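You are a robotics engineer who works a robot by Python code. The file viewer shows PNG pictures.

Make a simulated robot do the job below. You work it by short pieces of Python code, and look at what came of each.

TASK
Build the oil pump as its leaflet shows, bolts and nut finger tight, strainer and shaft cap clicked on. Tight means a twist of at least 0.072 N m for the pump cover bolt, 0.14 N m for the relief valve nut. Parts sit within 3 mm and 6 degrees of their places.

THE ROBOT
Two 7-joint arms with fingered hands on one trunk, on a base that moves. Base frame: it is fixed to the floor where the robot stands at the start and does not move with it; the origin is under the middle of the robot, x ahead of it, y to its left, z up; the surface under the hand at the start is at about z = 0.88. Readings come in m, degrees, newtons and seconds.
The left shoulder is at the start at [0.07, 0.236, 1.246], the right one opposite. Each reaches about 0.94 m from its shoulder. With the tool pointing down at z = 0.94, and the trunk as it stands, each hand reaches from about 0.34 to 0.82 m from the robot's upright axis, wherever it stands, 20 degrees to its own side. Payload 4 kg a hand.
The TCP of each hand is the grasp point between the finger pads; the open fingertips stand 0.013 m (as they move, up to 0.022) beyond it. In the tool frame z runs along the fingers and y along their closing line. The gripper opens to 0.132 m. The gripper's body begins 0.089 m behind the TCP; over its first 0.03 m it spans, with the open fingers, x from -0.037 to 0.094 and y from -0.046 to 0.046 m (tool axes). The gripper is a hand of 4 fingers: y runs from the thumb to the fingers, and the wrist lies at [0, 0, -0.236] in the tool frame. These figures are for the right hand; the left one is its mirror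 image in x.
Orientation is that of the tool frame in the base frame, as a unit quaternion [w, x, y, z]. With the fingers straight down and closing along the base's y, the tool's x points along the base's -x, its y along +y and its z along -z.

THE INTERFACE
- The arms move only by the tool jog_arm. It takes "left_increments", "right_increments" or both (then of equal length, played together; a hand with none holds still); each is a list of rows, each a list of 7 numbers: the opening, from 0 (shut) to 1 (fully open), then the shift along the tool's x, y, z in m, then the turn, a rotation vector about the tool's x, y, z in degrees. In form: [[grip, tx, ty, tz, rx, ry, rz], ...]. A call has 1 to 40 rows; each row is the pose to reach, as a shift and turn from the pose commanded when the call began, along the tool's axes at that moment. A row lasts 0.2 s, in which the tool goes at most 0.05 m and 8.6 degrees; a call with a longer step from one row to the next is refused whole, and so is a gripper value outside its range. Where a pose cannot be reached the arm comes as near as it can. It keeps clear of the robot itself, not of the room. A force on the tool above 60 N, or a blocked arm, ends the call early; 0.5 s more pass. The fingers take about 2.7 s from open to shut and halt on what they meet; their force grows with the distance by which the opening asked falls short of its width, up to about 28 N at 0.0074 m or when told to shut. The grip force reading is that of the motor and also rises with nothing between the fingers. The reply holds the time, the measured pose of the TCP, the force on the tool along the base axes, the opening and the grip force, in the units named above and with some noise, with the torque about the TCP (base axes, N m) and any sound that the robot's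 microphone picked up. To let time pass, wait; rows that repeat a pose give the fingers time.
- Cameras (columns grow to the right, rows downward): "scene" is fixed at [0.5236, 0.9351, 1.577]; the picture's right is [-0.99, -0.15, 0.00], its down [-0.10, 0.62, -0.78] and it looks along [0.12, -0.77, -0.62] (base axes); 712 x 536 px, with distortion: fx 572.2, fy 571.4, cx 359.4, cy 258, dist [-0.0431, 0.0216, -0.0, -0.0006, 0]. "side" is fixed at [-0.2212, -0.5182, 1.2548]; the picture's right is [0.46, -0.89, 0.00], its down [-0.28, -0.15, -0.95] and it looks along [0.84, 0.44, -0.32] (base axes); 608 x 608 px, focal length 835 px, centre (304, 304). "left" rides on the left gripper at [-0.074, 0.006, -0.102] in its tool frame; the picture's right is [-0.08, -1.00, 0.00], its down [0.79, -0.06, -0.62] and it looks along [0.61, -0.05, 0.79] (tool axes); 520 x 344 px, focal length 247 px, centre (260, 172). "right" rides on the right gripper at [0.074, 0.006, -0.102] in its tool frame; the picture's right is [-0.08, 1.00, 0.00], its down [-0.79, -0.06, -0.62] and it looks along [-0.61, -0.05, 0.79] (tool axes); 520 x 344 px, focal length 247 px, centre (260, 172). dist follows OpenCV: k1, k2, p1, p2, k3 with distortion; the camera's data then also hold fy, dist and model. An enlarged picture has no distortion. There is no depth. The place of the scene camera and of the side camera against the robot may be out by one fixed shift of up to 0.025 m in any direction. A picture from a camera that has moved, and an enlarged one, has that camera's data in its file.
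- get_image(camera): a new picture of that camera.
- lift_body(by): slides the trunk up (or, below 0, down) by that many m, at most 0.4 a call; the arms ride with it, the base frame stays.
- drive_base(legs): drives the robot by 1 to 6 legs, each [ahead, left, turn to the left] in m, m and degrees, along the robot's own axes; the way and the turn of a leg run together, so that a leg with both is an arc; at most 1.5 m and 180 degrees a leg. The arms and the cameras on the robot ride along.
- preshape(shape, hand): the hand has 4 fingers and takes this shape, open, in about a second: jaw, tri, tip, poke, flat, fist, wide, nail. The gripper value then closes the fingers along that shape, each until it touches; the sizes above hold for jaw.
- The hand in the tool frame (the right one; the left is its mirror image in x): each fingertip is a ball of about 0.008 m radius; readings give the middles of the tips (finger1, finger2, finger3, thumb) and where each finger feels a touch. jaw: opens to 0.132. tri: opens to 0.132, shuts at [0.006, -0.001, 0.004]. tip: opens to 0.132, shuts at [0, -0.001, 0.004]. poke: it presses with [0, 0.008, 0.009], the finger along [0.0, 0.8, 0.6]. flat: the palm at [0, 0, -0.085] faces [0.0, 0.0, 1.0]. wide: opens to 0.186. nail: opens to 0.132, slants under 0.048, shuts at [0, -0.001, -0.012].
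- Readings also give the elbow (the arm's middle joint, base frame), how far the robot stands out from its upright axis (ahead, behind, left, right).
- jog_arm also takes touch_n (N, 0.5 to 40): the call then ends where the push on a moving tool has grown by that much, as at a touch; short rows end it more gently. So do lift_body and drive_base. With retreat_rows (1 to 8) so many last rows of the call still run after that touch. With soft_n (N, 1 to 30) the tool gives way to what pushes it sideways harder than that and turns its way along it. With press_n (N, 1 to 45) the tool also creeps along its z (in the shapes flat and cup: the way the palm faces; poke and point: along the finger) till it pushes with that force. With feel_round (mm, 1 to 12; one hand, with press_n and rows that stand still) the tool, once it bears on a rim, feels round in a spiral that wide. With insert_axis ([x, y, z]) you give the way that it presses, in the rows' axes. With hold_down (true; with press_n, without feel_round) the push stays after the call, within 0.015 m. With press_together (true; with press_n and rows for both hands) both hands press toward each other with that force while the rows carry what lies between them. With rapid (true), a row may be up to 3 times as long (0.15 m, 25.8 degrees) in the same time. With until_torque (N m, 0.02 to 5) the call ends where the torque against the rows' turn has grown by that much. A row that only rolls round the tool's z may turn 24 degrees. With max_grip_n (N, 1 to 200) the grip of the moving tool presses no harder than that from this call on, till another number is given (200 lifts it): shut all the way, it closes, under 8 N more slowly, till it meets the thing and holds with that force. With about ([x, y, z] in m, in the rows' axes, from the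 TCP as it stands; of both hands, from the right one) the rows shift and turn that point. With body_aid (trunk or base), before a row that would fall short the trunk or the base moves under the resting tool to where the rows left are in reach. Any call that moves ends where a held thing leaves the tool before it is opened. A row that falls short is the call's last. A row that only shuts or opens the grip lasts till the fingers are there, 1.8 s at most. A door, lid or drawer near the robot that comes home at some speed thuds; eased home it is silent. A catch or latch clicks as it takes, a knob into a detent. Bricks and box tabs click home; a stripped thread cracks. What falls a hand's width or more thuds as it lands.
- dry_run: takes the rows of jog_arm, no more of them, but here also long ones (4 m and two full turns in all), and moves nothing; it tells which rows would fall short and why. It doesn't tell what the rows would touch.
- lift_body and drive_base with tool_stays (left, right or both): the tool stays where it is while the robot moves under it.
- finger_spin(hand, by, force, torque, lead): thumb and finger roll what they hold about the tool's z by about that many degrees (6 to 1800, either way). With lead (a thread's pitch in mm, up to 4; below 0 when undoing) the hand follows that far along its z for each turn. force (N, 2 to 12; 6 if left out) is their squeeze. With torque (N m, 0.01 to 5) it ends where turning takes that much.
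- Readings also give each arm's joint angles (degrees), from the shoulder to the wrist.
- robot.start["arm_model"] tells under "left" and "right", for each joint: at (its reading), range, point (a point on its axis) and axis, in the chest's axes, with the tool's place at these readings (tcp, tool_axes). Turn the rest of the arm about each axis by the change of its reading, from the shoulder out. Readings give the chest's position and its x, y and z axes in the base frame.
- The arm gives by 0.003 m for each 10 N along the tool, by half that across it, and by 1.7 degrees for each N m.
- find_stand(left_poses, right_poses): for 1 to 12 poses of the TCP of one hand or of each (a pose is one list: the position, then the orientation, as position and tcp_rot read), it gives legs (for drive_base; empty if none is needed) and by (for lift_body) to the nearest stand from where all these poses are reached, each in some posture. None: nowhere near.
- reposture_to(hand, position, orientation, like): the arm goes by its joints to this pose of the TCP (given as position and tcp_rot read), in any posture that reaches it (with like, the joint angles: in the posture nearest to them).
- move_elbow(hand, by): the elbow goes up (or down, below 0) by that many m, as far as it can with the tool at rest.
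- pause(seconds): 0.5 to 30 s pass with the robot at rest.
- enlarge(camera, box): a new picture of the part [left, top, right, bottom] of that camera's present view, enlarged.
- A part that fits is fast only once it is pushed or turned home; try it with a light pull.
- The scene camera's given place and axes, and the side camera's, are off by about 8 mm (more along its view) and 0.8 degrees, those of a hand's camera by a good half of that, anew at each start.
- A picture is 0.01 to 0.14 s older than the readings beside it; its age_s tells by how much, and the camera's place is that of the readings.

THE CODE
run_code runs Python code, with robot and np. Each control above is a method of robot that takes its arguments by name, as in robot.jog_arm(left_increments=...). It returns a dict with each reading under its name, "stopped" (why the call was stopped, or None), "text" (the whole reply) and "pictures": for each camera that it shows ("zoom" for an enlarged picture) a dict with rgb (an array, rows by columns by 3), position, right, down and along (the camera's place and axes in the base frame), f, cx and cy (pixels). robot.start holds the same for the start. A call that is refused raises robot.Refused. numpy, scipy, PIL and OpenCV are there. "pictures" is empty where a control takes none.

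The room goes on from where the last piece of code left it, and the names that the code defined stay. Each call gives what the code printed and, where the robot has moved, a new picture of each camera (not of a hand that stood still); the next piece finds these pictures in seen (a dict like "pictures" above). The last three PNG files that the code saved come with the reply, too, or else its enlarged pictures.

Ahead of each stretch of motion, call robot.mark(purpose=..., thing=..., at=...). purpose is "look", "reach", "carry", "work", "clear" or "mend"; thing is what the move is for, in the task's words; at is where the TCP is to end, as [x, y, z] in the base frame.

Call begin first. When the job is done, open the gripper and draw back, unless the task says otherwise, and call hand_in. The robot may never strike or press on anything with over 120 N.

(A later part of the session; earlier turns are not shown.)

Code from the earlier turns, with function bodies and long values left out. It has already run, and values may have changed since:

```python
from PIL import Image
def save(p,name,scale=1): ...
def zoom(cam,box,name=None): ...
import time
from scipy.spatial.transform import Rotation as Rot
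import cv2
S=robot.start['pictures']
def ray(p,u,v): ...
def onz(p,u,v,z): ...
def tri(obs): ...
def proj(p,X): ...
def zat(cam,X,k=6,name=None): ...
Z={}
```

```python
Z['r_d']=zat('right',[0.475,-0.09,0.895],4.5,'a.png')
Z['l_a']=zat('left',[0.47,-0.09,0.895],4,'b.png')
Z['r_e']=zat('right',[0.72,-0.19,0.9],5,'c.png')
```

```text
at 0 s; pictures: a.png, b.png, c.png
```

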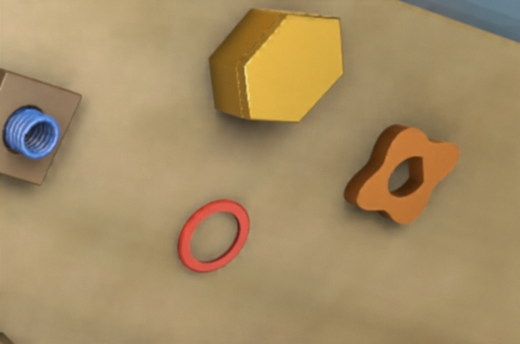

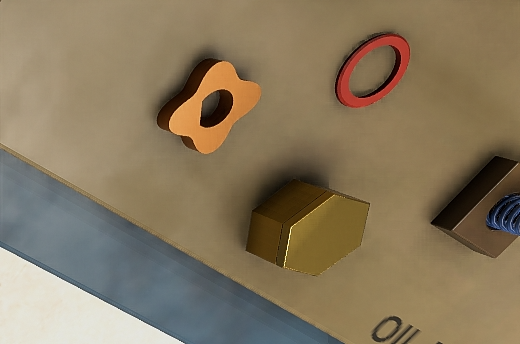

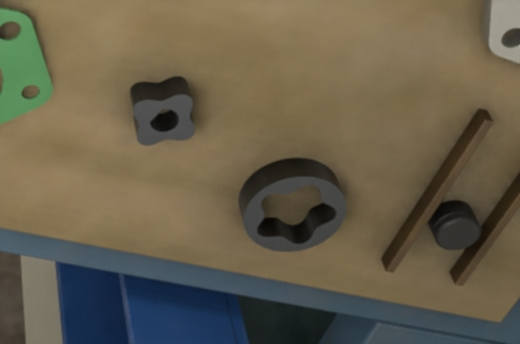

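```python
from scipy.optimize import least_squares
from scipy.ndimage import map_coordinates, gaussian_filter
def q2R(q): return Rot.from_quat([q[1],q[2],q[3],q[0]]).as_matrix()
def R2q(R):
    q=Rot.from_matrix(R).as_quat(); return [q[3],q[0],q[1],q[2]]
# observations: name -> list of (pic,u,v)
OB={
'bA':[('sc_body',238,206.5),('sd_body',400,268)],'bB':[('sc_body',466.5,199),('sd_body',291,315.5)],'bC':[('sc_body',466.5,277),('sd_body',205,310.5)],
'bD':[('sc_body',327.5,363),('sd_body',190.5,279)],'bE':[('sc_body',223,307),('sd_body',301,261)],'bRel':[('sc_body',163.5,442),('sd_body',176,224.5)],'bStr':[('sc_body',501,79.5),('sd_body',416.5,338)],
'g1':[('sc_c',309,242),('sd_e',526,254.5),('r_a',226.5,262.5)],'g2':[('sc_c',365,240),('sd_e',528,321),('r_a',193.5,189)],'g3':[('sd_e',316,358.5),('r_a',264.5,83.5)],
'g4':[('sc_c',396,306.5),('sd_e',159,283.5),('r_a',371,123.5)],'g5':[('sc_c',322,307),('sd_e',182,204),('r_a',399.5,223.5)],
'h1':[('sc_b',367,202),('sd_b',471,259),('r_b',359,252)],'h2':[('sc_b',425,193.5),('sd_b',479,296),('r_b',341.5,220)],'h3':[('sc_b',488,232),('sd_b',303,338),('r_b',383.5,168)],
'h4':[('sc_b',450,275),('sd_b',161,312),('r_b',443,177.5)],'h5':[('sc_b',375,283),('sd_b',171,265),('r_b',458,220.5)],
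'c1':[('sc_a',203.5,246.5),('sd_f',137,71),('r_c',331,264.5)],'c2':[('sc_a',308.5,248),('sd_f',78,134),('sd_a',None,None),('r_c',338,182)],'c3':[('sc_a',338,295),('sd_a',502,464),('r_c',426,143.5)],
'c4':[('sc_a',287,332.5),('sd_a',420,418)],'c5':[('sc_a',166,277),('sd_f',63,38),('r_c',381,283)],'cB':[('sc_a',254.5,257),('sd_a',578,360.5)],
'm1':[('sc_b',479,90),('r_b',148,215)],'m2':[('sc_b',489,121),('r_b',202,199.5)],'m3':[('sc_b',556,137.5),('r_b',210.5,147.5)],'m4':[('sc_b',618,110.5),('r_b',136,108)],'m5':[('sc_b',604.5,86),('r_b',94,126)],
'oring':[('sc_d',379,286.5),('sd_d',418,306),('r_d',214,236),('l_a',372,70)],
'nut':[('sc_d',512.5,255),('sd_d',279,305),('r_d',294,68),('l_a',326,234)],
'oin':[('sc_d',415,356),('sd_d',142,253),('r_d',406,177),('l_a',217,108)],
'gear':[('sc_a',387,141.5),('sd_f',329.5,180),('r_c',182,154)],
'bin':[('sc_b',334,321),('sd_c',480,386),('r_e',164,121)],
'bout':[('sc_b',180.5,374),('sd_c',319,267),('r_e',295,212)],
'cap':[('sc_b',107,465),('sd_c',58,197),('r_e',457,233)],
'str':[('sc_b',633,233),('sd_c',509,492),('r_b',471,77)],
'shaft':[('sc_a',432,204),('sd_a',125,72.5)],
'd1':[('sc_a',485,270),('sd_a',309.5,418)],'d2':[('sc_a',544,198.5),('sd_a',502.5,493)],
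}
OB={k:[o for o in v if o[1] is not None] for k,v in OB.items()}
for k in Z: Z[k]['Rt']=q2R(robot.start[Z[k]['cam']+'_tcp_rot']) if Z[k]['cam'] in('left','right') else None
CAMS=['scene','side','right','left']
CAL={c:np.zeros(6) for c in CAMS}   # rotation (camera axes), shift (camera axes)
def cor(p,cal=None):
    c=(CAL if cal is None else cal)[p['cam']]
    M=np.stack([p['right'],p['down'],p['along']],1).astype(float)
    U,_,Vt=np.linalg.svd(M);M=U@Vt
    M2=M@Rot.from_rotvec(c[:3]).as_matrix()
    q=dict(p);q['position']=np.array(p['position'])+M@c[3:];q['right'],q['down'],q['along']=M2.T
    return q
names=list(OB)
X0=np.array([tri([(Z[p],u,v) for p,u,v in OB[n]])[0] for n in names])
planes=[['bA','bB','bC','bD','bE'],['g1','g2','g3','g4','g5'],['c1','c2','c3','c4','c5'],['m1','m2','m3','m4','m5']]
def res(x,verbose=False):
    cal={c:x[6*i:6*i+6] for i,c in enumerate(CAMS)}; sh=x[24:27]; P=dict(zip(names,x[27:].reshape(-1,3)))
    C={k:cor(Z[k],cal) for k in Z}
    r=[]
    for n in names:
        for p,u,v in OB[n]:
            e=(proj(C[p],P[n])-[u,v]); r+=list(e/0.8)
            if verbose and np.abs(e).max()>1.5: print(n,p,e)
    for pl in planes:
        z=np.array([P[n][2] for n in pl]); r+=list((z-z.mean())/0.0001)
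    for c in CAMS:
        fx=c in('scene','side')
        r+=list(cal[c][:3]/np.radians(0.5 if fx else 0.3))
        M=np.stack([S[c]['right'],S[c]['down'],S[c]['along']],1)
        r+=list((cal[c][3:]-(M.T@sh if fx else 0))/(0.005 if fx else 0.003))
    r+=list(sh/0.012)
    return np.array(r)
sol=least_squares(res,np.r_[np.zeros(27),X0.ravel()],loss='soft_l1',x_scale=0.001)
res(sol.x,True)
for i,c in enumerate(CAMS): CAL[c]=sol.x[6*i:6*i+6].copy(); print(c,np.degrees(CAL[c][:3]),CAL[c][3:])
print(sol.x[24:27])
P=dict(zip(names,sol.x[27:].reshape(-1,3)))
for n in names: print(n,P[n])
```

```text
bout sc_b [0.8301 3.8575]
bout r_e [-0.4392  2.    ]
scene [ 0.0067 -0.0403 -0.0199] [-0.0086  0.0084 -0.0085]
side [-0.1031  0.1201 -0.147 ] [-0.0047 -0.0029  0.0195]
right [-0.0001  0.0537  0.2321] [-0.0016 -0.0023  0.0015]
left [0.0744 0.1217 0.3803] [-0.0009  0.0012 -0.0027]
[ 0.0095  0.012  -0.0019]
bA [0.8164 0.4406 0.9238]
bB [0.7619 0.4296 0.9238]
bC [0.7548 0.453  0.9238]
bD [0.7797 0.4822 0.9238]
bE [0.8096 0.4702 0.9238]
bRel [0.8072 0.5132 0.9297]
bStr [0.765  0.3893 0.922 ]
g1 [ 0.5478 -0.3615  0.8866]
g2 [ 0.5244 -0.3672  0.8866]
g3 [ 0.4963 -0.341   0.8866]
g4 [ 0.5097 -0.3118  0.8866]
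g5 [ 0.5398 -0.3066  0.8866]
h1 [ 0.6918 -0.3312  0.8957]
h2 [ 0.6682 -0.3379  0.8981]
h3 [ 0.639  -0.3131  0.8957]
h4 [ 0.6511 -0.2837  0.8906]
h5 [ 0.681  -0.2772  0.888 ]
c1 [ 0.6673 -0.1041  0.8926]
c2 [ 0.6293 -0.109   0.8926]
c3 [ 0.6153 -0.08    0.8926]
c4 [ 0.6305 -0.0535  0.8926]
c5 [ 0.678  -0.0821  0.8926]
cB [ 0.6459 -0.0815  0.9048]
m1 [ 0.6562 -0.4367  0.8985]
m2 [ 0.6487 -0.4069  0.8985]
m3 [ 0.6185 -0.3959  0.8985]
m4 [ 0.5942 -0.426   0.8985]
m5 [ 0.602  -0.4486  0.8985]
oring [ 0.4982 -0.0947  0.8877]
nut [ 0.4524 -0.0943  0.906 ]
oin [ 0.4847 -0.0457  0.8931]
gear [ 0.6069 -0.172   0.9025]
bin [ 0.6912 -0.2284  0.8974]
bout [ 0.7429 -0.1759  0.8973]
cap [ 0.759  -0.1098  0.8973]
str [ 0.5778 -0.2696  0.9236]
shaft [ 0.5803 -0.0163  0.9736]
d1 [ 0.563  -0.0663  0.9173]
d2 [ 0.5455 -0.1163  0.9175]
at 0 s; pictures: none, as the robot has not moved
```

```python
AM=robot.start['arm_model']
def fk(hand,q,full=False):
    m=AM[hand];R=np.eye(3);t=np.zeros(3);pts=[];axs=[]
    for i in range(7):
        a=np.array(m['axis'][i]);a=a/np.linalg.norm(a);p=np.array(m['point'][i])
        pts.append(R@p+t);axs.append(R@a)
        Ri=Rot.from_rotvec(a*np.radians(q[i]-m['at'][i])).as_matrix()
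        t=R@(p-Ri@p)+t;R=R@Ri
    T=R@np.array(m['tcp'])+t;Rt=R@np.array(m['tool_axes']).T
    return (T,Rt,np.array(pts),np.array(axs)) if full else (T,Rt)
def Rdown(yaw):
    # yaw=0: tool x=-X, y=+Y, z=-Z ; yaw about base z (deg)
    return Rot.from_euler('z',yaw,degrees=True).as_matrix()@np.diag([-1.,1,-1])
def ik(hand,T,R,q0,marg=3,it=80):
    lo,hi=np.array(AM[hand]['range']).T;lo=lo+marg;hi=hi-marg;q=np.clip(np.array(q0,float),lo,hi);mid=(lo+hi)/2
    for k in range(it):
        t,Rt,pts,axs=fk(hand,q,True)
        e=np.r_[T-t,0.3*Rot.from_matrix(R@Rt.T).as_rotvec()]
        if np.linalg.norm(e)<2e-4: break
        J=np.vstack([np.cross(axs,t-pts).T,0.3*axs.T])
        w=np.ones(7)
        for _ in range(3):
            Jw=J*w; dq=w*(Jw.T@np.linalg.solve(Jw@Jw.T+1e-4*np.eye(6),e))
            bad=((q<=lo+1e-6)&(dq<0))|((q>=hi-1e-6)&(dq>0))
            if not bad.any(): break
            w[bad]=0
        dq=np.degrees(dq);dq*=min(1,15/max(np.abs(dq).max(),1e-9));q=np.clip(q+dq,lo,hi)
    return q,np.linalg.norm(e)
q0=robot.start['right_joint angles']
T,Rt,pts,axs=fk('right',q0,True);print(pts)
print(np.linalg.norm(pts[3]-pts[1]),np.linalg.norm(pts[5]-pts[3]),np.linalg.norm(T-pts[5]))
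ea=np.array([0.948,-0.317,0]);eb=np.array([0.317,0.948,0])
TG={'body':[0.785,0.453,0.95],'rel':[0.807,0.513,0.94],'relhi':[0.807,0.513,1.03],'strb':[0.765,0.389,0.94],'shaft':[0.58,-0.016,0.96],'shafthi':[0.58,-0.016,1.05],'oin':[0.485,-0.046,0.89],'nut':[0.452,-0.094,0.895],'washer':[0.355,-0.39,0.89],'plunger':[0.558,-0.457,0.89],'hous':[0.625,-0.425,0.89],'g2':[0.668,-0.31,0.89],'cap':[0.759,-0.11,0.89],'bout':[0.743,-0.176,0.89]}
for n,t in TG.items(): print(n,np.dot(t,ea).round(3),np.dot(t,eb).round(3))
def tochest(T,R,x,y,h,zc):
    Rb=Rot.from_euler('z',h,degrees=True).as_matrix()
    return Rb.T@(np.array(T)-[x,y,zc]),Rb.T@R
t0=time.time()
for a,b,h in [(0.07,0.36,0),(0.07,0.36,10),(0.07,0.34,20),(0.07,0.30,30),(0.07,0.40,-18)]:
  for zc in (1.2455,1.15):
    x,y,_=a*ea+b*eb
    out=[]
    for n,t in TG.items():
        ok=''
        for yaw in (-135,-90,-45,0,45,90,135):
            q,e=ik('right',*tochest(t,Rdown(yaw),x,y,h,zc),q0,it=40)
            ok+='#' if e<1e-3 else '.'
        out.append(n+':'+ok)
    print(a,b,h,zc,' '.join(out))
print(time.time()-t0)
```

```text
[[ 0.0663 -0.1621  0.0005]
 [ 0.0663 -0.2353  0.0005]
 [ 0.0962 -0.2929  0.082 ]
 [ 0.1943 -0.4143  0.2711]
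 [ 0.4221 -0.2609  0.2077]
 [ 0.4702 -0.2906  0.1533]
 [ 0.4706 -0.2905  0.0983]]
0.34879440989180727 0.3245684738066136 0.23640313026681156
body 0.601 0.678
rel 0.602 0.742
relhi 0.602 0.742
strb 0.602 0.611
shaft 0.555 0.169
shafthi 0.555 0.169
oin 0.474 0.11
nut 0.458 0.054
washer 0.46 -0.257
plunger 0.674 -0.256
hous 0.727 -0.205
g2 0.732 -0.082
cap 0.754 0.136
bout 0.76 0.069
0.07 0.36 0 1.2455 body:....... rel:....... relhi:....... strb:....... shaft:.###### shafthi:.###### oin:.###### nut:.###### washer:####### plunger:####### hous:####### g2:####### cap:.###### bout:#######
0.07 0.36 0 1.15 body:....... rel:....... relhi:....... strb:....... shaft:.###### shafthi:.###### oin:....... nut:....... washer:####### plunger:####### hous:####### g2:####### cap:####### bout:#######
0.07 0.36 10 1.2455 body:....... rel:....... relhi:....... strb:....... shaft:.###### shafthi:.###### oin:....... nut:....... washer:####### plunger:..##### hous:####### g2:####### cap:####### bout:#######
0.07 0.36 10 1.15 body:....... rel:....... relhi:....... strb:....... shaft:.###### shafthi:.###### oin:....... nut:....... washer:####### plunger:####### hous:####### g2:####### cap:####### bout:#######
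0.07 0.34 20 1.2455 body:....... rel:....... relhi:....... strb:....... shaft:.###### shafthi:.###### oin:....... nut:....... washer:####### plunger:####### hous:####### g2:####### cap:####### bout:#######
0.07 0.34 20 1.15 body:....... rel:....... relhi:....... strb:....... shaft:.###### shafthi:.###### oin:....... nut:....... washer:....... plunger:####### hous:####### g2:####### cap:####### bout:#######
0.07 0.3 30 1.2455 body:....... rel:....... relhi:....... strb:....... shaft:....... shafthi:....... oin:....... nut:....... washer:####### plunger:####### hous:####### g2:####### cap:####### bout:#######
0.07 0.3 30 1.15 body:....... rel:....... relhi:....... strb:....... shaft:....... shafthi:.###### oin:....... nut:....... washer:####### plunger:####### hous:####### g2:####### cap:####### bout:#######
0.07 0.4 -18 1.2455 body:....... rel:....... relhi:....... strb:....... shaft:.###### shafthi:.###### oin:.###### nut:.###### washer:####### plunger:....... hous:....... g2:....... cap:....... bout:.......
0.07 0.4 -18 1.15 body:....... rel:....... relhi:....... strb:....... shaft:.###### shafthi:.###### oin:.###### nut:.###### washer:####### plunger:....... hous:....... g2:....... cap:....... bout:.......
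13.95165729522705
at 0 s; pictures: none, as the robot has not moved
```

```python
rng=np.random.default_rng(0)
def sols(hand,T,R,n=25):
    lo,hi=np.array(AM[hand]['range']).T;out=[]
    for i in range(n):
        q,e=ik(hand,T,R,rng.uniform(lo,hi),it=50)
        if e<1e-3: out.append(q)
    return out
for a,b,h,zc in [(0.07,0.34,20,1.2455),(0.07,0.36,0,1.2455)]:
    x,y,_=a*ea+b*eb
    for n in ('body','rel','nut','hous'):
        ss=sols('right',*tochest(TG[n],Rdown(0),x,y,h,zc),n=30)
        print(a,b,h,n,len(ss))
        for q in sorted(ss,key=lambda q:q[0])[::max(1,len(ss)//4)]: print('   ',q.round(0),fk('right',q,True)[2][3].round(2))
qd=R2q(Rdown(0))
print(robot.find_stand(right_poses=[list(TG[n])+list(map(float,qd)) for n in ('body','rel','relhi','strb','shaft','nut','washer','plunger','hous','g2','cap','bout')])['text'])
print(robot.find_stand(left_poses=[list(TG[n])+list(map(float,qd)) for n in ('body','rel','relhi','strb','shaft','nut','washer','plunger','hous','g2','cap','bout')])['text'])
```

```text
0.07 0.34 20 body 2
    [  99.    7. -107.   61.  -81.   16.   74.] [ 0.41 -0.25  0.05]
    [ 117.   -1. -144.   74.  -42.   40.   99.] [ 0.39 -0.21  0.14]
0.07 0.34 20 rel 6
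    [  96.  -14. -121.   25.  -81.   32.   60.] [ 0.4  -0.12  0.02]
    [  97.  -13. -123.   28.  -79.   33.   62.] [ 0.4  -0.13  0.02]
    [  97.  -13. -123.   29.  -79.   34.   63.] [ 0.4  -0.13  0.03]
    [ 103.  -11. -135.   42.  -65.   43.   78.] [ 0.4  -0.15  0.06]
    [ 103.  -11. -135.   43.  -64.   43.   79.] [ 0.4  -0.15  0.06]
    [ 105.  -11. -139.   46.  -58.   46.   84.] [ 0.4  -0.15  0.07]
0.07 0.34 20 nut 0
0.07 0.34 20 hous 15
    [-63. 118. -71.  57.  58.  33.  74.] [ 0.19 -0.56  0.05]
    [  10.   44.   76.   67.    0. -112. -150.] [ 0.11 -0.5  -0.22]
    [ 15. 105. -64.  59. -53.  36.  -9.] [ 0.06 -0.58  0.06]
    [ 53.  99. -80.  49. -73.  21. -26.] [ 0.05 -0.58  0.02]
    [150.  64. 114.  67.  11.  45.  39.] [ 0.14 -0.56  0.11]
0.07 0.36 0 body 0
0.07 0.36 0 rel 0
0.07 0.36 0 nut 11
    [-25. 144. -29. 141. -15.  -2.  47.] [ 0.21 -0.45  0.24]
    [ 34. 100. -50. 140. -74.  -6.  42.] [ 0.06 -0.58  0.04]
    [ 70.  98. -81. 140. -81.  -6.  42.] [ 0.05 -0.58  0.01]
    [ 93. -15. 101. 140.  81.  -6.  57.] [ 0.41 -0.17  0.01]
    [ 93. -15. 102. 140.  81.  -6.  57.] [ 0.41 -0.17  0.01]
    [137.  12. 139. 141.  19.  -2.  51.] [ 0.31 -0.33  0.23]
0.07 0.36 0 hous 19
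    [-63. 134. -32.  58.  18.  49.  50.] [ 0.28 -0.5   0.08]
    [-59. 130. -21.  59.  -5.  50.  33.] [ 0.26 -0.51  0.09]
    [  41.   39.   54.   50.  -49. -109. -104.] [ 0.25 -0.48 -0.18]
    [  94.   62. -123.   30.  -76.   26.  -30.] [ 0.25 -0.53 -0.  ]
    [115.  45. 144.  57.  26.  49.  57.] [ 0.29 -0.49  0.08]
legs: [[0.225, 0.375, 0.0], [0.0, 0.0, 15.0]]
by: -0.1
legs: [[0.075, 0.075, 0.0], [0.0, 0.0, -60.0]]
by: 0.0
at 0 s; pictures: scene, side
```

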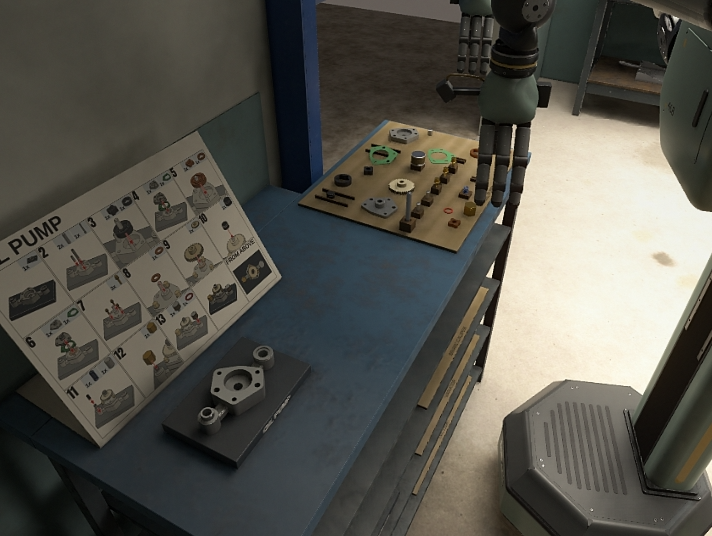

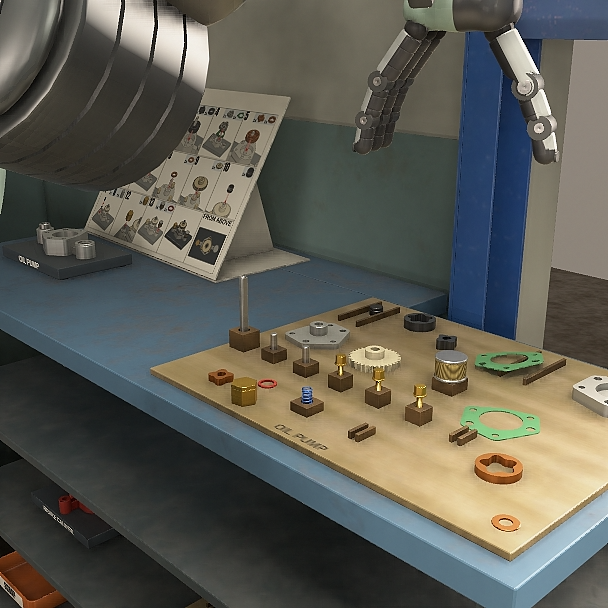

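```python
def rotv(a,th):
    K=np.array([[0,-a[2],a[1]],[a[2],0,-a[0]],[-a[1],a[0],0]])
    return np.eye(3)+np.sin(th)[:,None,None]*K+(1-np.cos(th))[:,None,None]*(K@K)
def sample(hand,N):
    m=AM[hand];lo,hi=np.array(m['range']).T;at=np.array(m['at'])
    A=np.array(m['axis']);A/=np.linalg.norm(A,axis=1)[:,None];Pp=np.array(m['point'])
    q=rng.uniform(lo,hi,(N,7));R=np.tile(np.eye(3),(N,1,1));t=np.zeros((N,3))
    def step(i,R,t):
        Ri=rotv(A[i],np.radians(q[:,i]-at[i]));t=np.einsum('nij,nj->ni',R,Pp[i]-Ri@Pp[i])+t;return R@Ri,t
    for i in range(4):
        if i==3: el=np.einsum('nij,j->ni',R,Pp[3])+t
        R,t=step(i,R,t)
    d=-R[:,2,:] # down in link4 frame
    # j6 axis must be perpendicular to d
    u=A[5];w=np.cross(A[4],u)
    th=np.arctan2(-(d@u),d@w); q5=np.degrees(th)+at[4]; q5=(q5+90)%180-90; q[:,4]=q5
    R,t=step(4,R,t);d=-R[:,2,:];z0=np.array(m['tool_axes'])[2]
    q[:,5]=(np.degrees(np.arctan2(d@np.cross(A[5],z0),d@z0))+at[5]+180)%360-180
    R,t=step(5,R,t);q[:,6]=0;R,t=step(6,R,t)
    T=np.einsum('nij,j->ni',R,np.array(m['tcp']))+t
    yv=R@np.array(m['tool_axes'])[1];yaw=np.degrees(np.arctan2(-yv[:,0],yv[:,1]))
    mg=np.minimum(q-lo,hi-q)[:,:6];mg[:,3]=np.minimum(mg[:,3],q[:,3]-20);mg=mg.min(1)
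    k=mg>0
    return q[k],T[k],yaw[k],mg[k],el[k]
SM=[np.concatenate(x) for x in zip(*[sample('right',500000) for _ in range(8)])]
q,T,yaw,mg,el=SM
def mp(z,sel):
    k=sel&(np.abs(T[:,2]-z)<0.02)&(el[:,2]>-0.05)
    G=np.zeros((50,60));ix=((T[k,0]+0.3)/0.025).astype(int);iy=((T[k,1]+1.0)/0.025).astype(int)
    ok=(ix>=0)&(ix<50)&(iy>=0)&(iy<60);np.maximum.at(G,(ix[ok],iy[ok]),mg[k][ok])
    im=cv2.applyColorMap(np.clip(G*8,0,255).astype(np.uint8),cv2.COLORMAP_VIRIDIS)[:,:,::-1].copy();im[G==0]=0
    im=cv2.resize(im[::-1,::-1],None,fx=5,fy=5,interpolation=cv2.INTER_NEAREST).copy()
    for x in np.arange(-0.2,1,0.2): cv2.line(im,(0,int(250-(x+0.3)*200)),(300,int(250-(x+0.3)*200)),(255,0,0) if abs(x)<1e-6 else (90,90,90),1)
    for y in np.arange(-1,0.5,0.2): cv2.line(im,(int(300-(y+1)*200),0),(int(300-(y+1)*200),250),(255,0,0) if abs(y)<1e-6 else (90,90,90),1)
    return im
A_=(q[:,1]>90)&(q[:,0]<60);B_=(q[:,1]<90)&(q[:,2]<0)&(q[:,0]>40);C_=(q[:,1]<90)&(q[:,2]>0)&(q[:,0]>40)
Image.fromarray(np.vstack([np.hstack([mp(z,s) for s in (A_,B_,C_)]) for z in (-0.25,-0.34,-0.43)])).save('a.png')
```

```text
at 0 s; pictures: a.png
```

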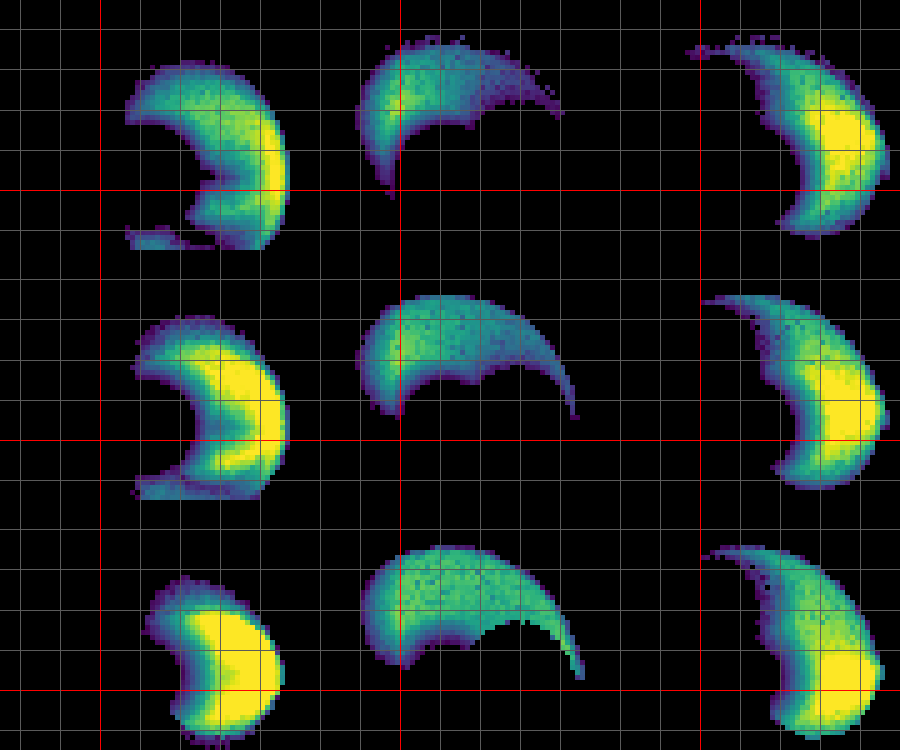

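```python
from scipy.ndimage import maximum_filter
def grid(sel):
    k=sel&(el[:,2]>-0.08);G=np.zeros((70,75,30))
    I=np.floor((T[k]-[-0.4,-1.05,-0.7])/0.02).astype(int);ok=((I>=0)&(I<G.shape)).all(1)
    np.maximum.at(G,tuple(I[ok].T),mg[k][ok]);return G
GG={n:grid(s) for n,s in (('A',A_),('B',B_),('C',C_))}
TG.update({'gask':[0.53,-0.337,0.89],'orot':[0.427,-0.363,0.89],'d2':[0.5455,-0.116,0.91],'bodyhi':[0.785,0.453,1.03]})
def score(G,keys,a,b,h,zc):
    x,y,_=a*ea+b*eb;Rb=Rot.from_euler('z',h,degrees=True).as_matrix()
    X=(np.array([TG[k] for k in keys])-[x,y,zc])@Rb
    I=np.clip(np.floor((X-[-0.4,-1.05,-0.7])/0.02).astype(int),0,np.array(G.shape)-1)
    return G[tuple(I.T)]
for keys in (list(TG),[k for k in TG if k not in('hous','plunger')]):
  print(keys)
  for n,G in GG.items():
    best=[]
    for a in (0.0,0.03,0.06,0.09):
      for b in np.arange(0.2,0.56,0.02):
        for h in range(-20,90,5):
          for zc in (1.2,1.245,1.29,1.33):
            s=score(G,keys,a,b,h,zc);best.append((s.min()+0.1*s.mean(),a,round(b,2),h,zc,s.round(0)))
    best.sort(key=lambda t:-t[0])
    for t in best[:3]: print(n,t[1:])
```

```text
['body', 'rel', 'relhi', 'strb', 'shaft', 'shafthi', 'oin', 'nut', 'washer', 'plunger', 'hous', 'g2', 'cap', 'bout', 'gask', 'orot', 'd2', 'bodyhi']
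A (0.0, np.float64(0.26), 35, 1.33, array([ 0.,  0.,  0.,  0., 17., 12., 13., 11., 29., 40., 35., 46., 26., 43., 36., 40., 23.,  0.]))
A (0.0, np.float64(0.22), 40, 1.33, array([ 0.,  0.,  0.,  0., 17., 12., 10.,  9., 28., 37., 41., 42., 36., 44., 35., 38., 22.,  0.]))
A (0.0, np.float64(0.2), 40, 1.33, array([ 0.,  0.,  0.,  0., 16., 11., 11.,  6., 31., 44., 41., 44., 26., 43., 33., 38., 20.,  0.]))
B (0.09, np.float64(0.24), -20, 1.33, array([ 0.,  0.,  0.,  0., 25., 25., 23., 15., 17., 18., 19., 18., 16., 20., 23., 23., 18.,  0.]))
B (0.09, np.float64(0.28), -20, 1.33, array([ 0.,  0.,  0.,  0., 23., 19., 23., 14., 20., 17., 20., 22., 17., 17., 24., 22., 15.,  0.]))
B (0.09, np.float64(0.24), -15, 1.33, array([ 0.,  0.,  0.,  0., 20., 23., 21., 17.,  3., 14., 23., 23., 20., 23., 22., 22., 19.,  0.]))
C (0.03, np.float64(0.26), 40, 1.29, array([ 3., 11., 11.,  4.,  8.,  4.,  4.,  4., 15., 16., 28., 40., 27., 32., 31., 25., 13.,  9.]))
C (0.0, np.float64(0.28), 30, 1.245, array([ 8.,  2.,  7.,  3., 12., 13.,  2.,  6., 27., 28., 31., 36., 28., 28., 34., 24., 20.,  8.]))
C (0.0, np.float64(0.32), 30, 1.33, array([ 7.,  3.,  1.,  4., 18., 16., 17., 14., 29., 18.,  7., 19., 21., 23., 38., 38., 26.,  2.]))
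['body', 'rel', 'relhi', 'strb', 'shaft', 'shafthi', 'oin', 'nut', 'washer', 'g2', 'cap', 'bout', 'gask', 'orot', 'd2', 'bodyhi']
A (0.03, np.float64(0.28), 65, 1.2, array([21., 14., 12., 25., 10.,  4.,  6.,  7.,  4.,  9., 27., 18.,  3.,  7., 14., 17.]))
A (0.03, np.float64(0.22), 70, 1.2, array([19.,  8., 12., 21.,  5.,  4.,  1.,  5., 11.,  4., 22., 18.,  3.,  5., 16., 13.]))
A (0.0, np.float64(0.3), 35, 1.33, array([ 0.,  0.,  0.,  0., 17., 12., 14., 14., 27., 44., 40., 45., 40., 38., 25.,  0.]))
B (0.09, np.float64(0.52), -10, 1.33, array([16.,  3.,  4., 22., 13.,  5., 21.,  0., 26.,  0., 23., 21., 21., 24., 17., 16.]))
B (0.09, np.float64(0.34), -20, 1.33, array([ 0.,  0.,  0.,  0., 21., 18., 21., 19., 21., 17., 21., 18., 23., 21., 22.,  0.]))
B (0.09, np.float64(0.24), -20, 1.33, array([ 0.,  0.,  0.,  0., 25., 25., 23., 15., 17., 18., 16., 20., 23., 23., 18.,  0.]))
C (0.0, np.float64(0.3), 35, 1.29, array([11., 13.,  8.,  7., 13., 11., 11., 11., 22., 35., 16., 21., 34., 26., 22.,  9.]))
C (0.0, np.float64(0.24), 45, 1.29, array([12., 13.,  8., 13., 10.,  9.,  7.,  9., 12., 37., 22., 30., 33., 24., 21.,  6.]))
C (0.0, np.float64(0.28), 40, 1.29, array([10.,  4.,  9.,  6., 12., 10., 11.,  7., 14., 39., 23., 28., 34., 22., 21., 11.]))
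at 0 s; pictures: none, as the robot has not moved
```

```python
G=GG['A']
kb=['body','rel','relhi','strb','bodyhi'];kp=[k for k in TG if k not in kb]
best=[]
for a in (-0.03,0.0,0.02,0.04,0.06):
  for b in np.arange(0.14,0.5,0.02):
    for zc in (1.2,1.245,1.29,1.33):
      hs=np.arange(-20,110,5)
      s1=[score(G,kb,a,b,h,zc) for h in hs];s2=[score(G,kp,a,b,h,zc) for h in hs]
      for i,h1 in enumerate(hs):
        for j,h2 in enumerate(hs[:i]):
            best.append((min(s1[i].min(),s2[j].min())-0.12*(h1-h2),a,round(b,2),zc,h1,h2,s1[i].round(0),s2[j].round(0)))
best.sort(key=lambda t:-t[0])
print(kp)
for t in best[:10]: print(*t[1:])
L=S['left'];L['cam']='left'
for n,u,v in [('red door foot',88,90),('red door foot',45,125),('yellow board',250,180),('yellow thing',150,230)]:
    print(n,onz(L,u,v,0.0))
```

```text
['shaft', 'shafthi', 'oin', 'nut', 'washer', 'plunger', 'hous', 'g2', 'cap', 'bout', 'gask', 'orot', 'd2']
-0.03 0.26 1.33 75 35 [33. 15. 25. 35. 28.] [21. 17. 17. 15. 33. 21. 27. 44. 14. 30. 36. 39. 28.]
-0.03 0.34 1.245 65 30 [24. 25. 19. 26. 19.] [20. 16. 15. 13. 22. 18. 20. 37. 29. 29. 29. 32. 23.]
-0.03 0.34 1.245 60 30 [19. 17. 13. 29. 16.] [20. 16. 15. 13. 22. 18. 20. 37. 29. 29. 29. 32. 23.]
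-0.03 0.26 1.33 80 35 [37. 26. 29. 35. 31.] [21. 17. 17. 15. 33. 21. 27. 44. 14. 30. 36. 39. 28.]
0.0 0.32 1.33 65 30 [21. 13. 21. 30. 27.] [18. 13. 14. 14. 32. 21. 17. 43. 18. 30. 36. 43. 28.]
-0.03 0.34 1.245 70 30 [28. 26. 20. 29. 22.] [20. 16. 15. 13. 22. 18. 20. 37. 29. 29. 29. 32. 23.]
-0.03 0.34 1.245 60 25 [19. 17. 13. 29. 16.] [21. 17. 14. 13. 32. 19. 14. 35. 23. 26. 33. 28. 26.]
-0.03 0.26 1.33 85 35 [36. 36. 32. 33. 24.] [21. 17. 17. 15. 33. 21. 27. 44. 14. 30. 36. 39. 28.]
0.0 0.32 1.33 70 30 [36. 23. 26. 35. 26.] [18. 13. 14. 14. 32. 21. 17. 43. 18. 30. 36. 43. 28.]
-0.03 0.34 1.245 65 25 [24. 25. 19. 26. 19.] [21. 17. 14. 13. 32. 19. 14. 35. 23. 26. 33. 28. 26.]
red door foot [0.0001 1.0474 0.    ]
red door foot [-0.2238  1.3593  0.    ]
yellow board [-0.5378  0.1858  0.    ]
yellow thing [-1.1172  0.9506  0.    ]
at 0 s; pictures: none, as the robot has not moved
```

```python
save(S['left'],'a.png',2)
for n,h,zc in [('body',68,1.29),('rel',68,1.29),('shaft',30,1.29),('nut',30,1.29),('hous',30,1.29),('washer',30,1.29)]:
    x,y,_=0.0*ea+0.32*eb
    Tc,_=tochest(TG[n],np.eye(3),x,y,h,zc)
    k=np.where(A_&(np.linalg.norm(T-Tc,axis=1)<0.02)&(el[:,2]>-0.05))[0];k=k[np.argsort(-mg[k])[:3]]
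    for i in k: print(n,q[i].round(0),'yaw at j7=0:',(yaw[i]+h).round(0),el[i].round(2),mg[i].round(0))
```

```text
body [-24. 114. -11. 100. -51.  17.   0.] yaw at j7=0: 86.0 [ 0.15 -0.55  0.12] 33.0
body [-25. 117. -10.  96. -50.  20.   0.] yaw at j7=0: 86.0 [ 0.16 -0.55  0.12] 30.0
body [-20. 117. -11. 103. -53.  18.   0.] yaw at j7=0: 89.0 [ 0.15 -0.55  0.13] 30.0
rel [-38. 120.   6.  91. -53.  22.   0.] yaw at j7=0: 88.0 [ 0.2  -0.54  0.12] 27.0
rel [-41. 116.  12.  90. -58.  19.   0.] yaw at j7=0: 86.0 [ 0.19 -0.54  0.1 ] 25.0
rel [-42. 118.  10.  87. -55.  22.   0.] yaw at j7=0: 85.0 [ 0.2  -0.54  0.1 ] 24.0
shaft [ 32. 117. -59. 126. -58.   6.   0.] yaw at j7=0: 48.0 [ 0.01 -0.56  0.12] 18.0
shaft [ 15. 120. -47. 127. -50.   7.   0.] yaw at j7=0: 53.0 [ 0.05 -0.55  0.16] 17.0
shaft [ -0. 131. -46. 127. -32.  11.   0.] yaw at j7=0: 55.0 [ 0.09 -0.51  0.21] 16.0
nut [-30. 133. -74. 132.  17.  -3.   0.] yaw at j7=0: 41.0 [ 0.18 -0.51  0.19] 12.0
nut [-32. 132. -73. 132.  19.  -4.   0.] yaw at j7=0: 41.0 [ 0.19 -0.51  0.18] 12.0
nut [ 19. 127. -89. 132. -20.  -4.   0.] yaw at j7=0: 32.0 [ 0.01 -0.53  0.18] 12.0
hous [ -5. 103. -80.  53.  -7.  50.   0.] yaw at j7=0: 27.0 [ 0.08 -0.58  0.05] 33.0
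hous [-10. 103. -82.  52.   4.  51.   0.] yaw at j7=0: 35.0 [ 0.08 -0.58  0.05] 32.0
hous [  4. 101. -84.  51. -14.  49.   0.] yaw at j7=0: 20.0 [ 0.07 -0.58  0.03] 31.0
washer [ -29.  106. -112.   85.   52.   17.    0.] yaw at j7=0: 42.0 [ 0.09 -0.58  0.06] 32.0
washer [ -31.  105. -112.   86.   54.   15.    0.] yaw at j7=0: 41.0 [ 0.09 -0.58  0.06] 30.0
washer [ -33.  105. -110.   86.   54.   15.    0.] yaw at j7=0: 41.0 [ 0.09 -0.58  0.06] 30.0
at 0 s; pictures: a.png
```

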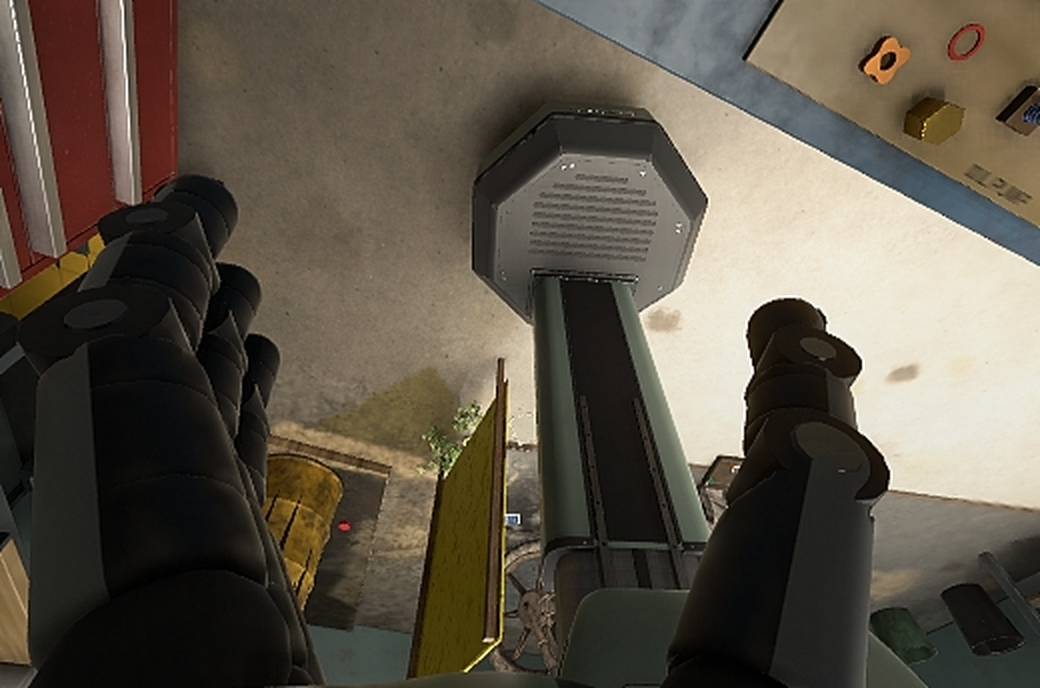

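```python
for c in CAMS: S[c]['cam']=c
sc=cor(S['scene'])
A0=onz(sc,101,447,0.882);B0=onz(sc,281,278,0.882);ex=(B0-A0)/np.linalg.norm(B0-A0)
o,d=ray(sc,200,131);C0=o+d*((B0-o)@ex)/(d@ex);ey=(C0-B0)/np.linalg.norm(C0-B0)
Wl=np.linalg.norm(B0-A0);Hl=np.linalg.norm(C0-B0);print(A0,B0,C0,Wl,Hl)
def ortho(p,c,e1,e2,w,h,px=0.0001):
    p=cor(p);xs=np.arange(-w/2,w/2,px);ys=np.arange(h/2,-h/2,-px)
    X=np.array(c)+xs[None,:,None]*np.array(e1)+ys[:,None,None]*np.array(e2)
    uv=proj(p,X).astype(np.float32)
    return cv2.remap(np.asarray(p['rgb']).astype(np.uint8),uv[...,0]-0.5,uv[...,1]-0.5,cv2.INTER_CUBIC)
def gam(im,g=0.7,k=1.0): return (255*np.clip(k*(im/255.)**g,0,1)).astype(np.uint8)
def panel(i,j):
    c=A0+ex*Wl*(0.035+0.186*(j+0.5))+ey*Hl*(0.04+0.275*(2-i+0.5))
    z=zat('scene',c,6)
    return gam(ortho(z,c,ex,ey,Wl*0.2,Hl*0.29,0.00016),0.75,1.3)
Image.fromarray(np.hstack([panel(0,1),panel(0,2)])).save('a.png')
Image.fromarray(np.hstack([panel(0,3),panel(0,4)])).save('b.png')
Image.fromarray(np.hstack([panel(1,2),panel(1,3)])).save('c.png')
```

```text
[0.9523 0.5601 0.882 ] [0.7983 0.1722 0.882 ] [0.9292 0.1203 1.1458] 0.4173442044232288 0.29903948320919493
at 0 s; pictures: a.png, b.png, c.png
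```

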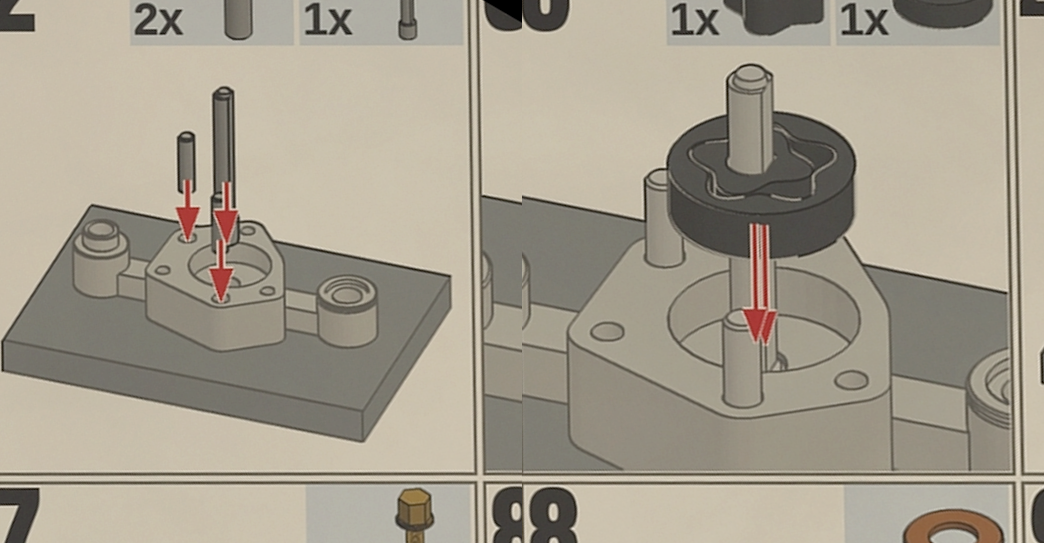

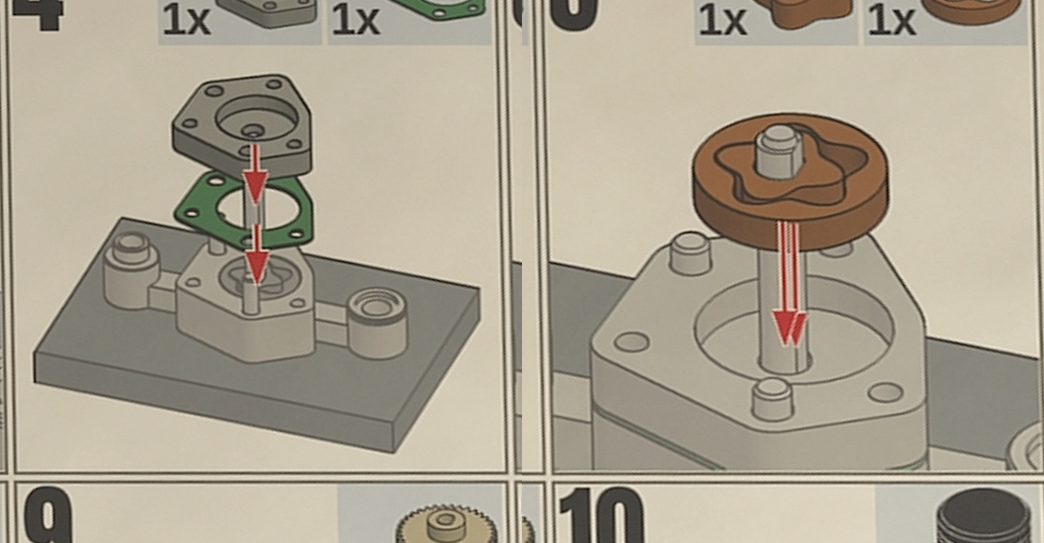

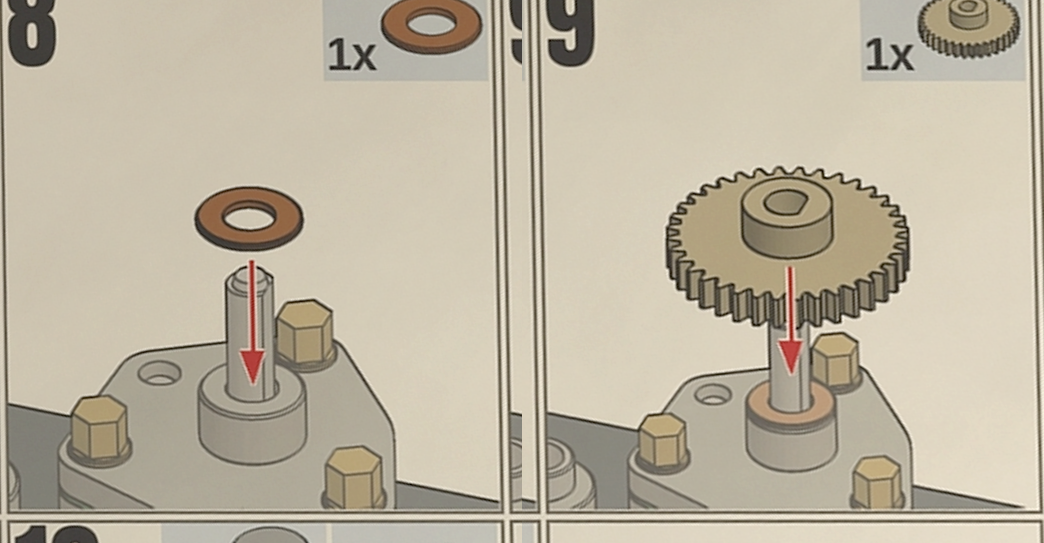

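```python
EX=np.array([1.,0,0]);EY=np.array([0,1.,0]);EZ=np.array([0,0,1.])
def top(p,c,w,px=0.0001,grid=0.005,g=0.7,k=1.0):
    # top view, base X to the right, base Y up
    im=gam(ortho(p,c,EX,EY,w,w,px),g,k).copy();n=im.shape[0]
    if grid:
        m=int(w/2/grid)
        for i in range(-m,m+1):
            for j in range(-m,m+1):
                cv2.circle(im,(int(round(n/2+i*grid/px)),int(round(n/2+j*grid/px))),1 if (i or j) else 3,(0,255,255),-1)
    return im
def sheet(ims,name,cols=3):
    h=max(i.shape[0] for i in ims);w=max(i.shape[1] for i in ims)
    rows=(len(ims)+cols-1)//cols;out=np.zeros((rows*h,cols*w,3),np.uint8)
    for n,i in enumerate(ims): out[(n//cols)*h:(n//cols)*h+i.shape[0],(n%cols)*w:(n%cols)*w+i.shape[1]]=i
    Image.fromarray(out).save(name)
sheet([top(Z['sd_c'],P['bin'],0.04,g=0.5),top(Z['sd_c'],P['bout'],0.04,g=0.5),top(Z['l_a'],P['oin'],0.04),top(Z['r_e'],P['bin'],0.04,g=0.5),top(Z['r_e'],P['bout'],0.04,g=0.5),top(Z['sd_d'],P['oin'],0.04)],'a.png')
bc=(P['bRel']+P['bStr'])/2;bc[2]=P['bA'][2];print(bc)
sheet([top(Z['sc_body'],bc,0.09,0.00015),top(Z['r_a'],[0.523,-0.338,0.8866],0.09,0.00015)],'b.png',2)
sheet([top(Z['sd_a'],P['shaft']-[0,0,0.002],0.02,0.00005),top(Z['sc_a'],P['shaft']-[0,0,0.002],0.02,0.00005),top(Z['sd_f'],P['gear'],0.02,0.00005)],'c.png')
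```

```text
[0.7861 0.4512 0.9238]
at 0 s; pictures: a.png, b.png, c.png
```

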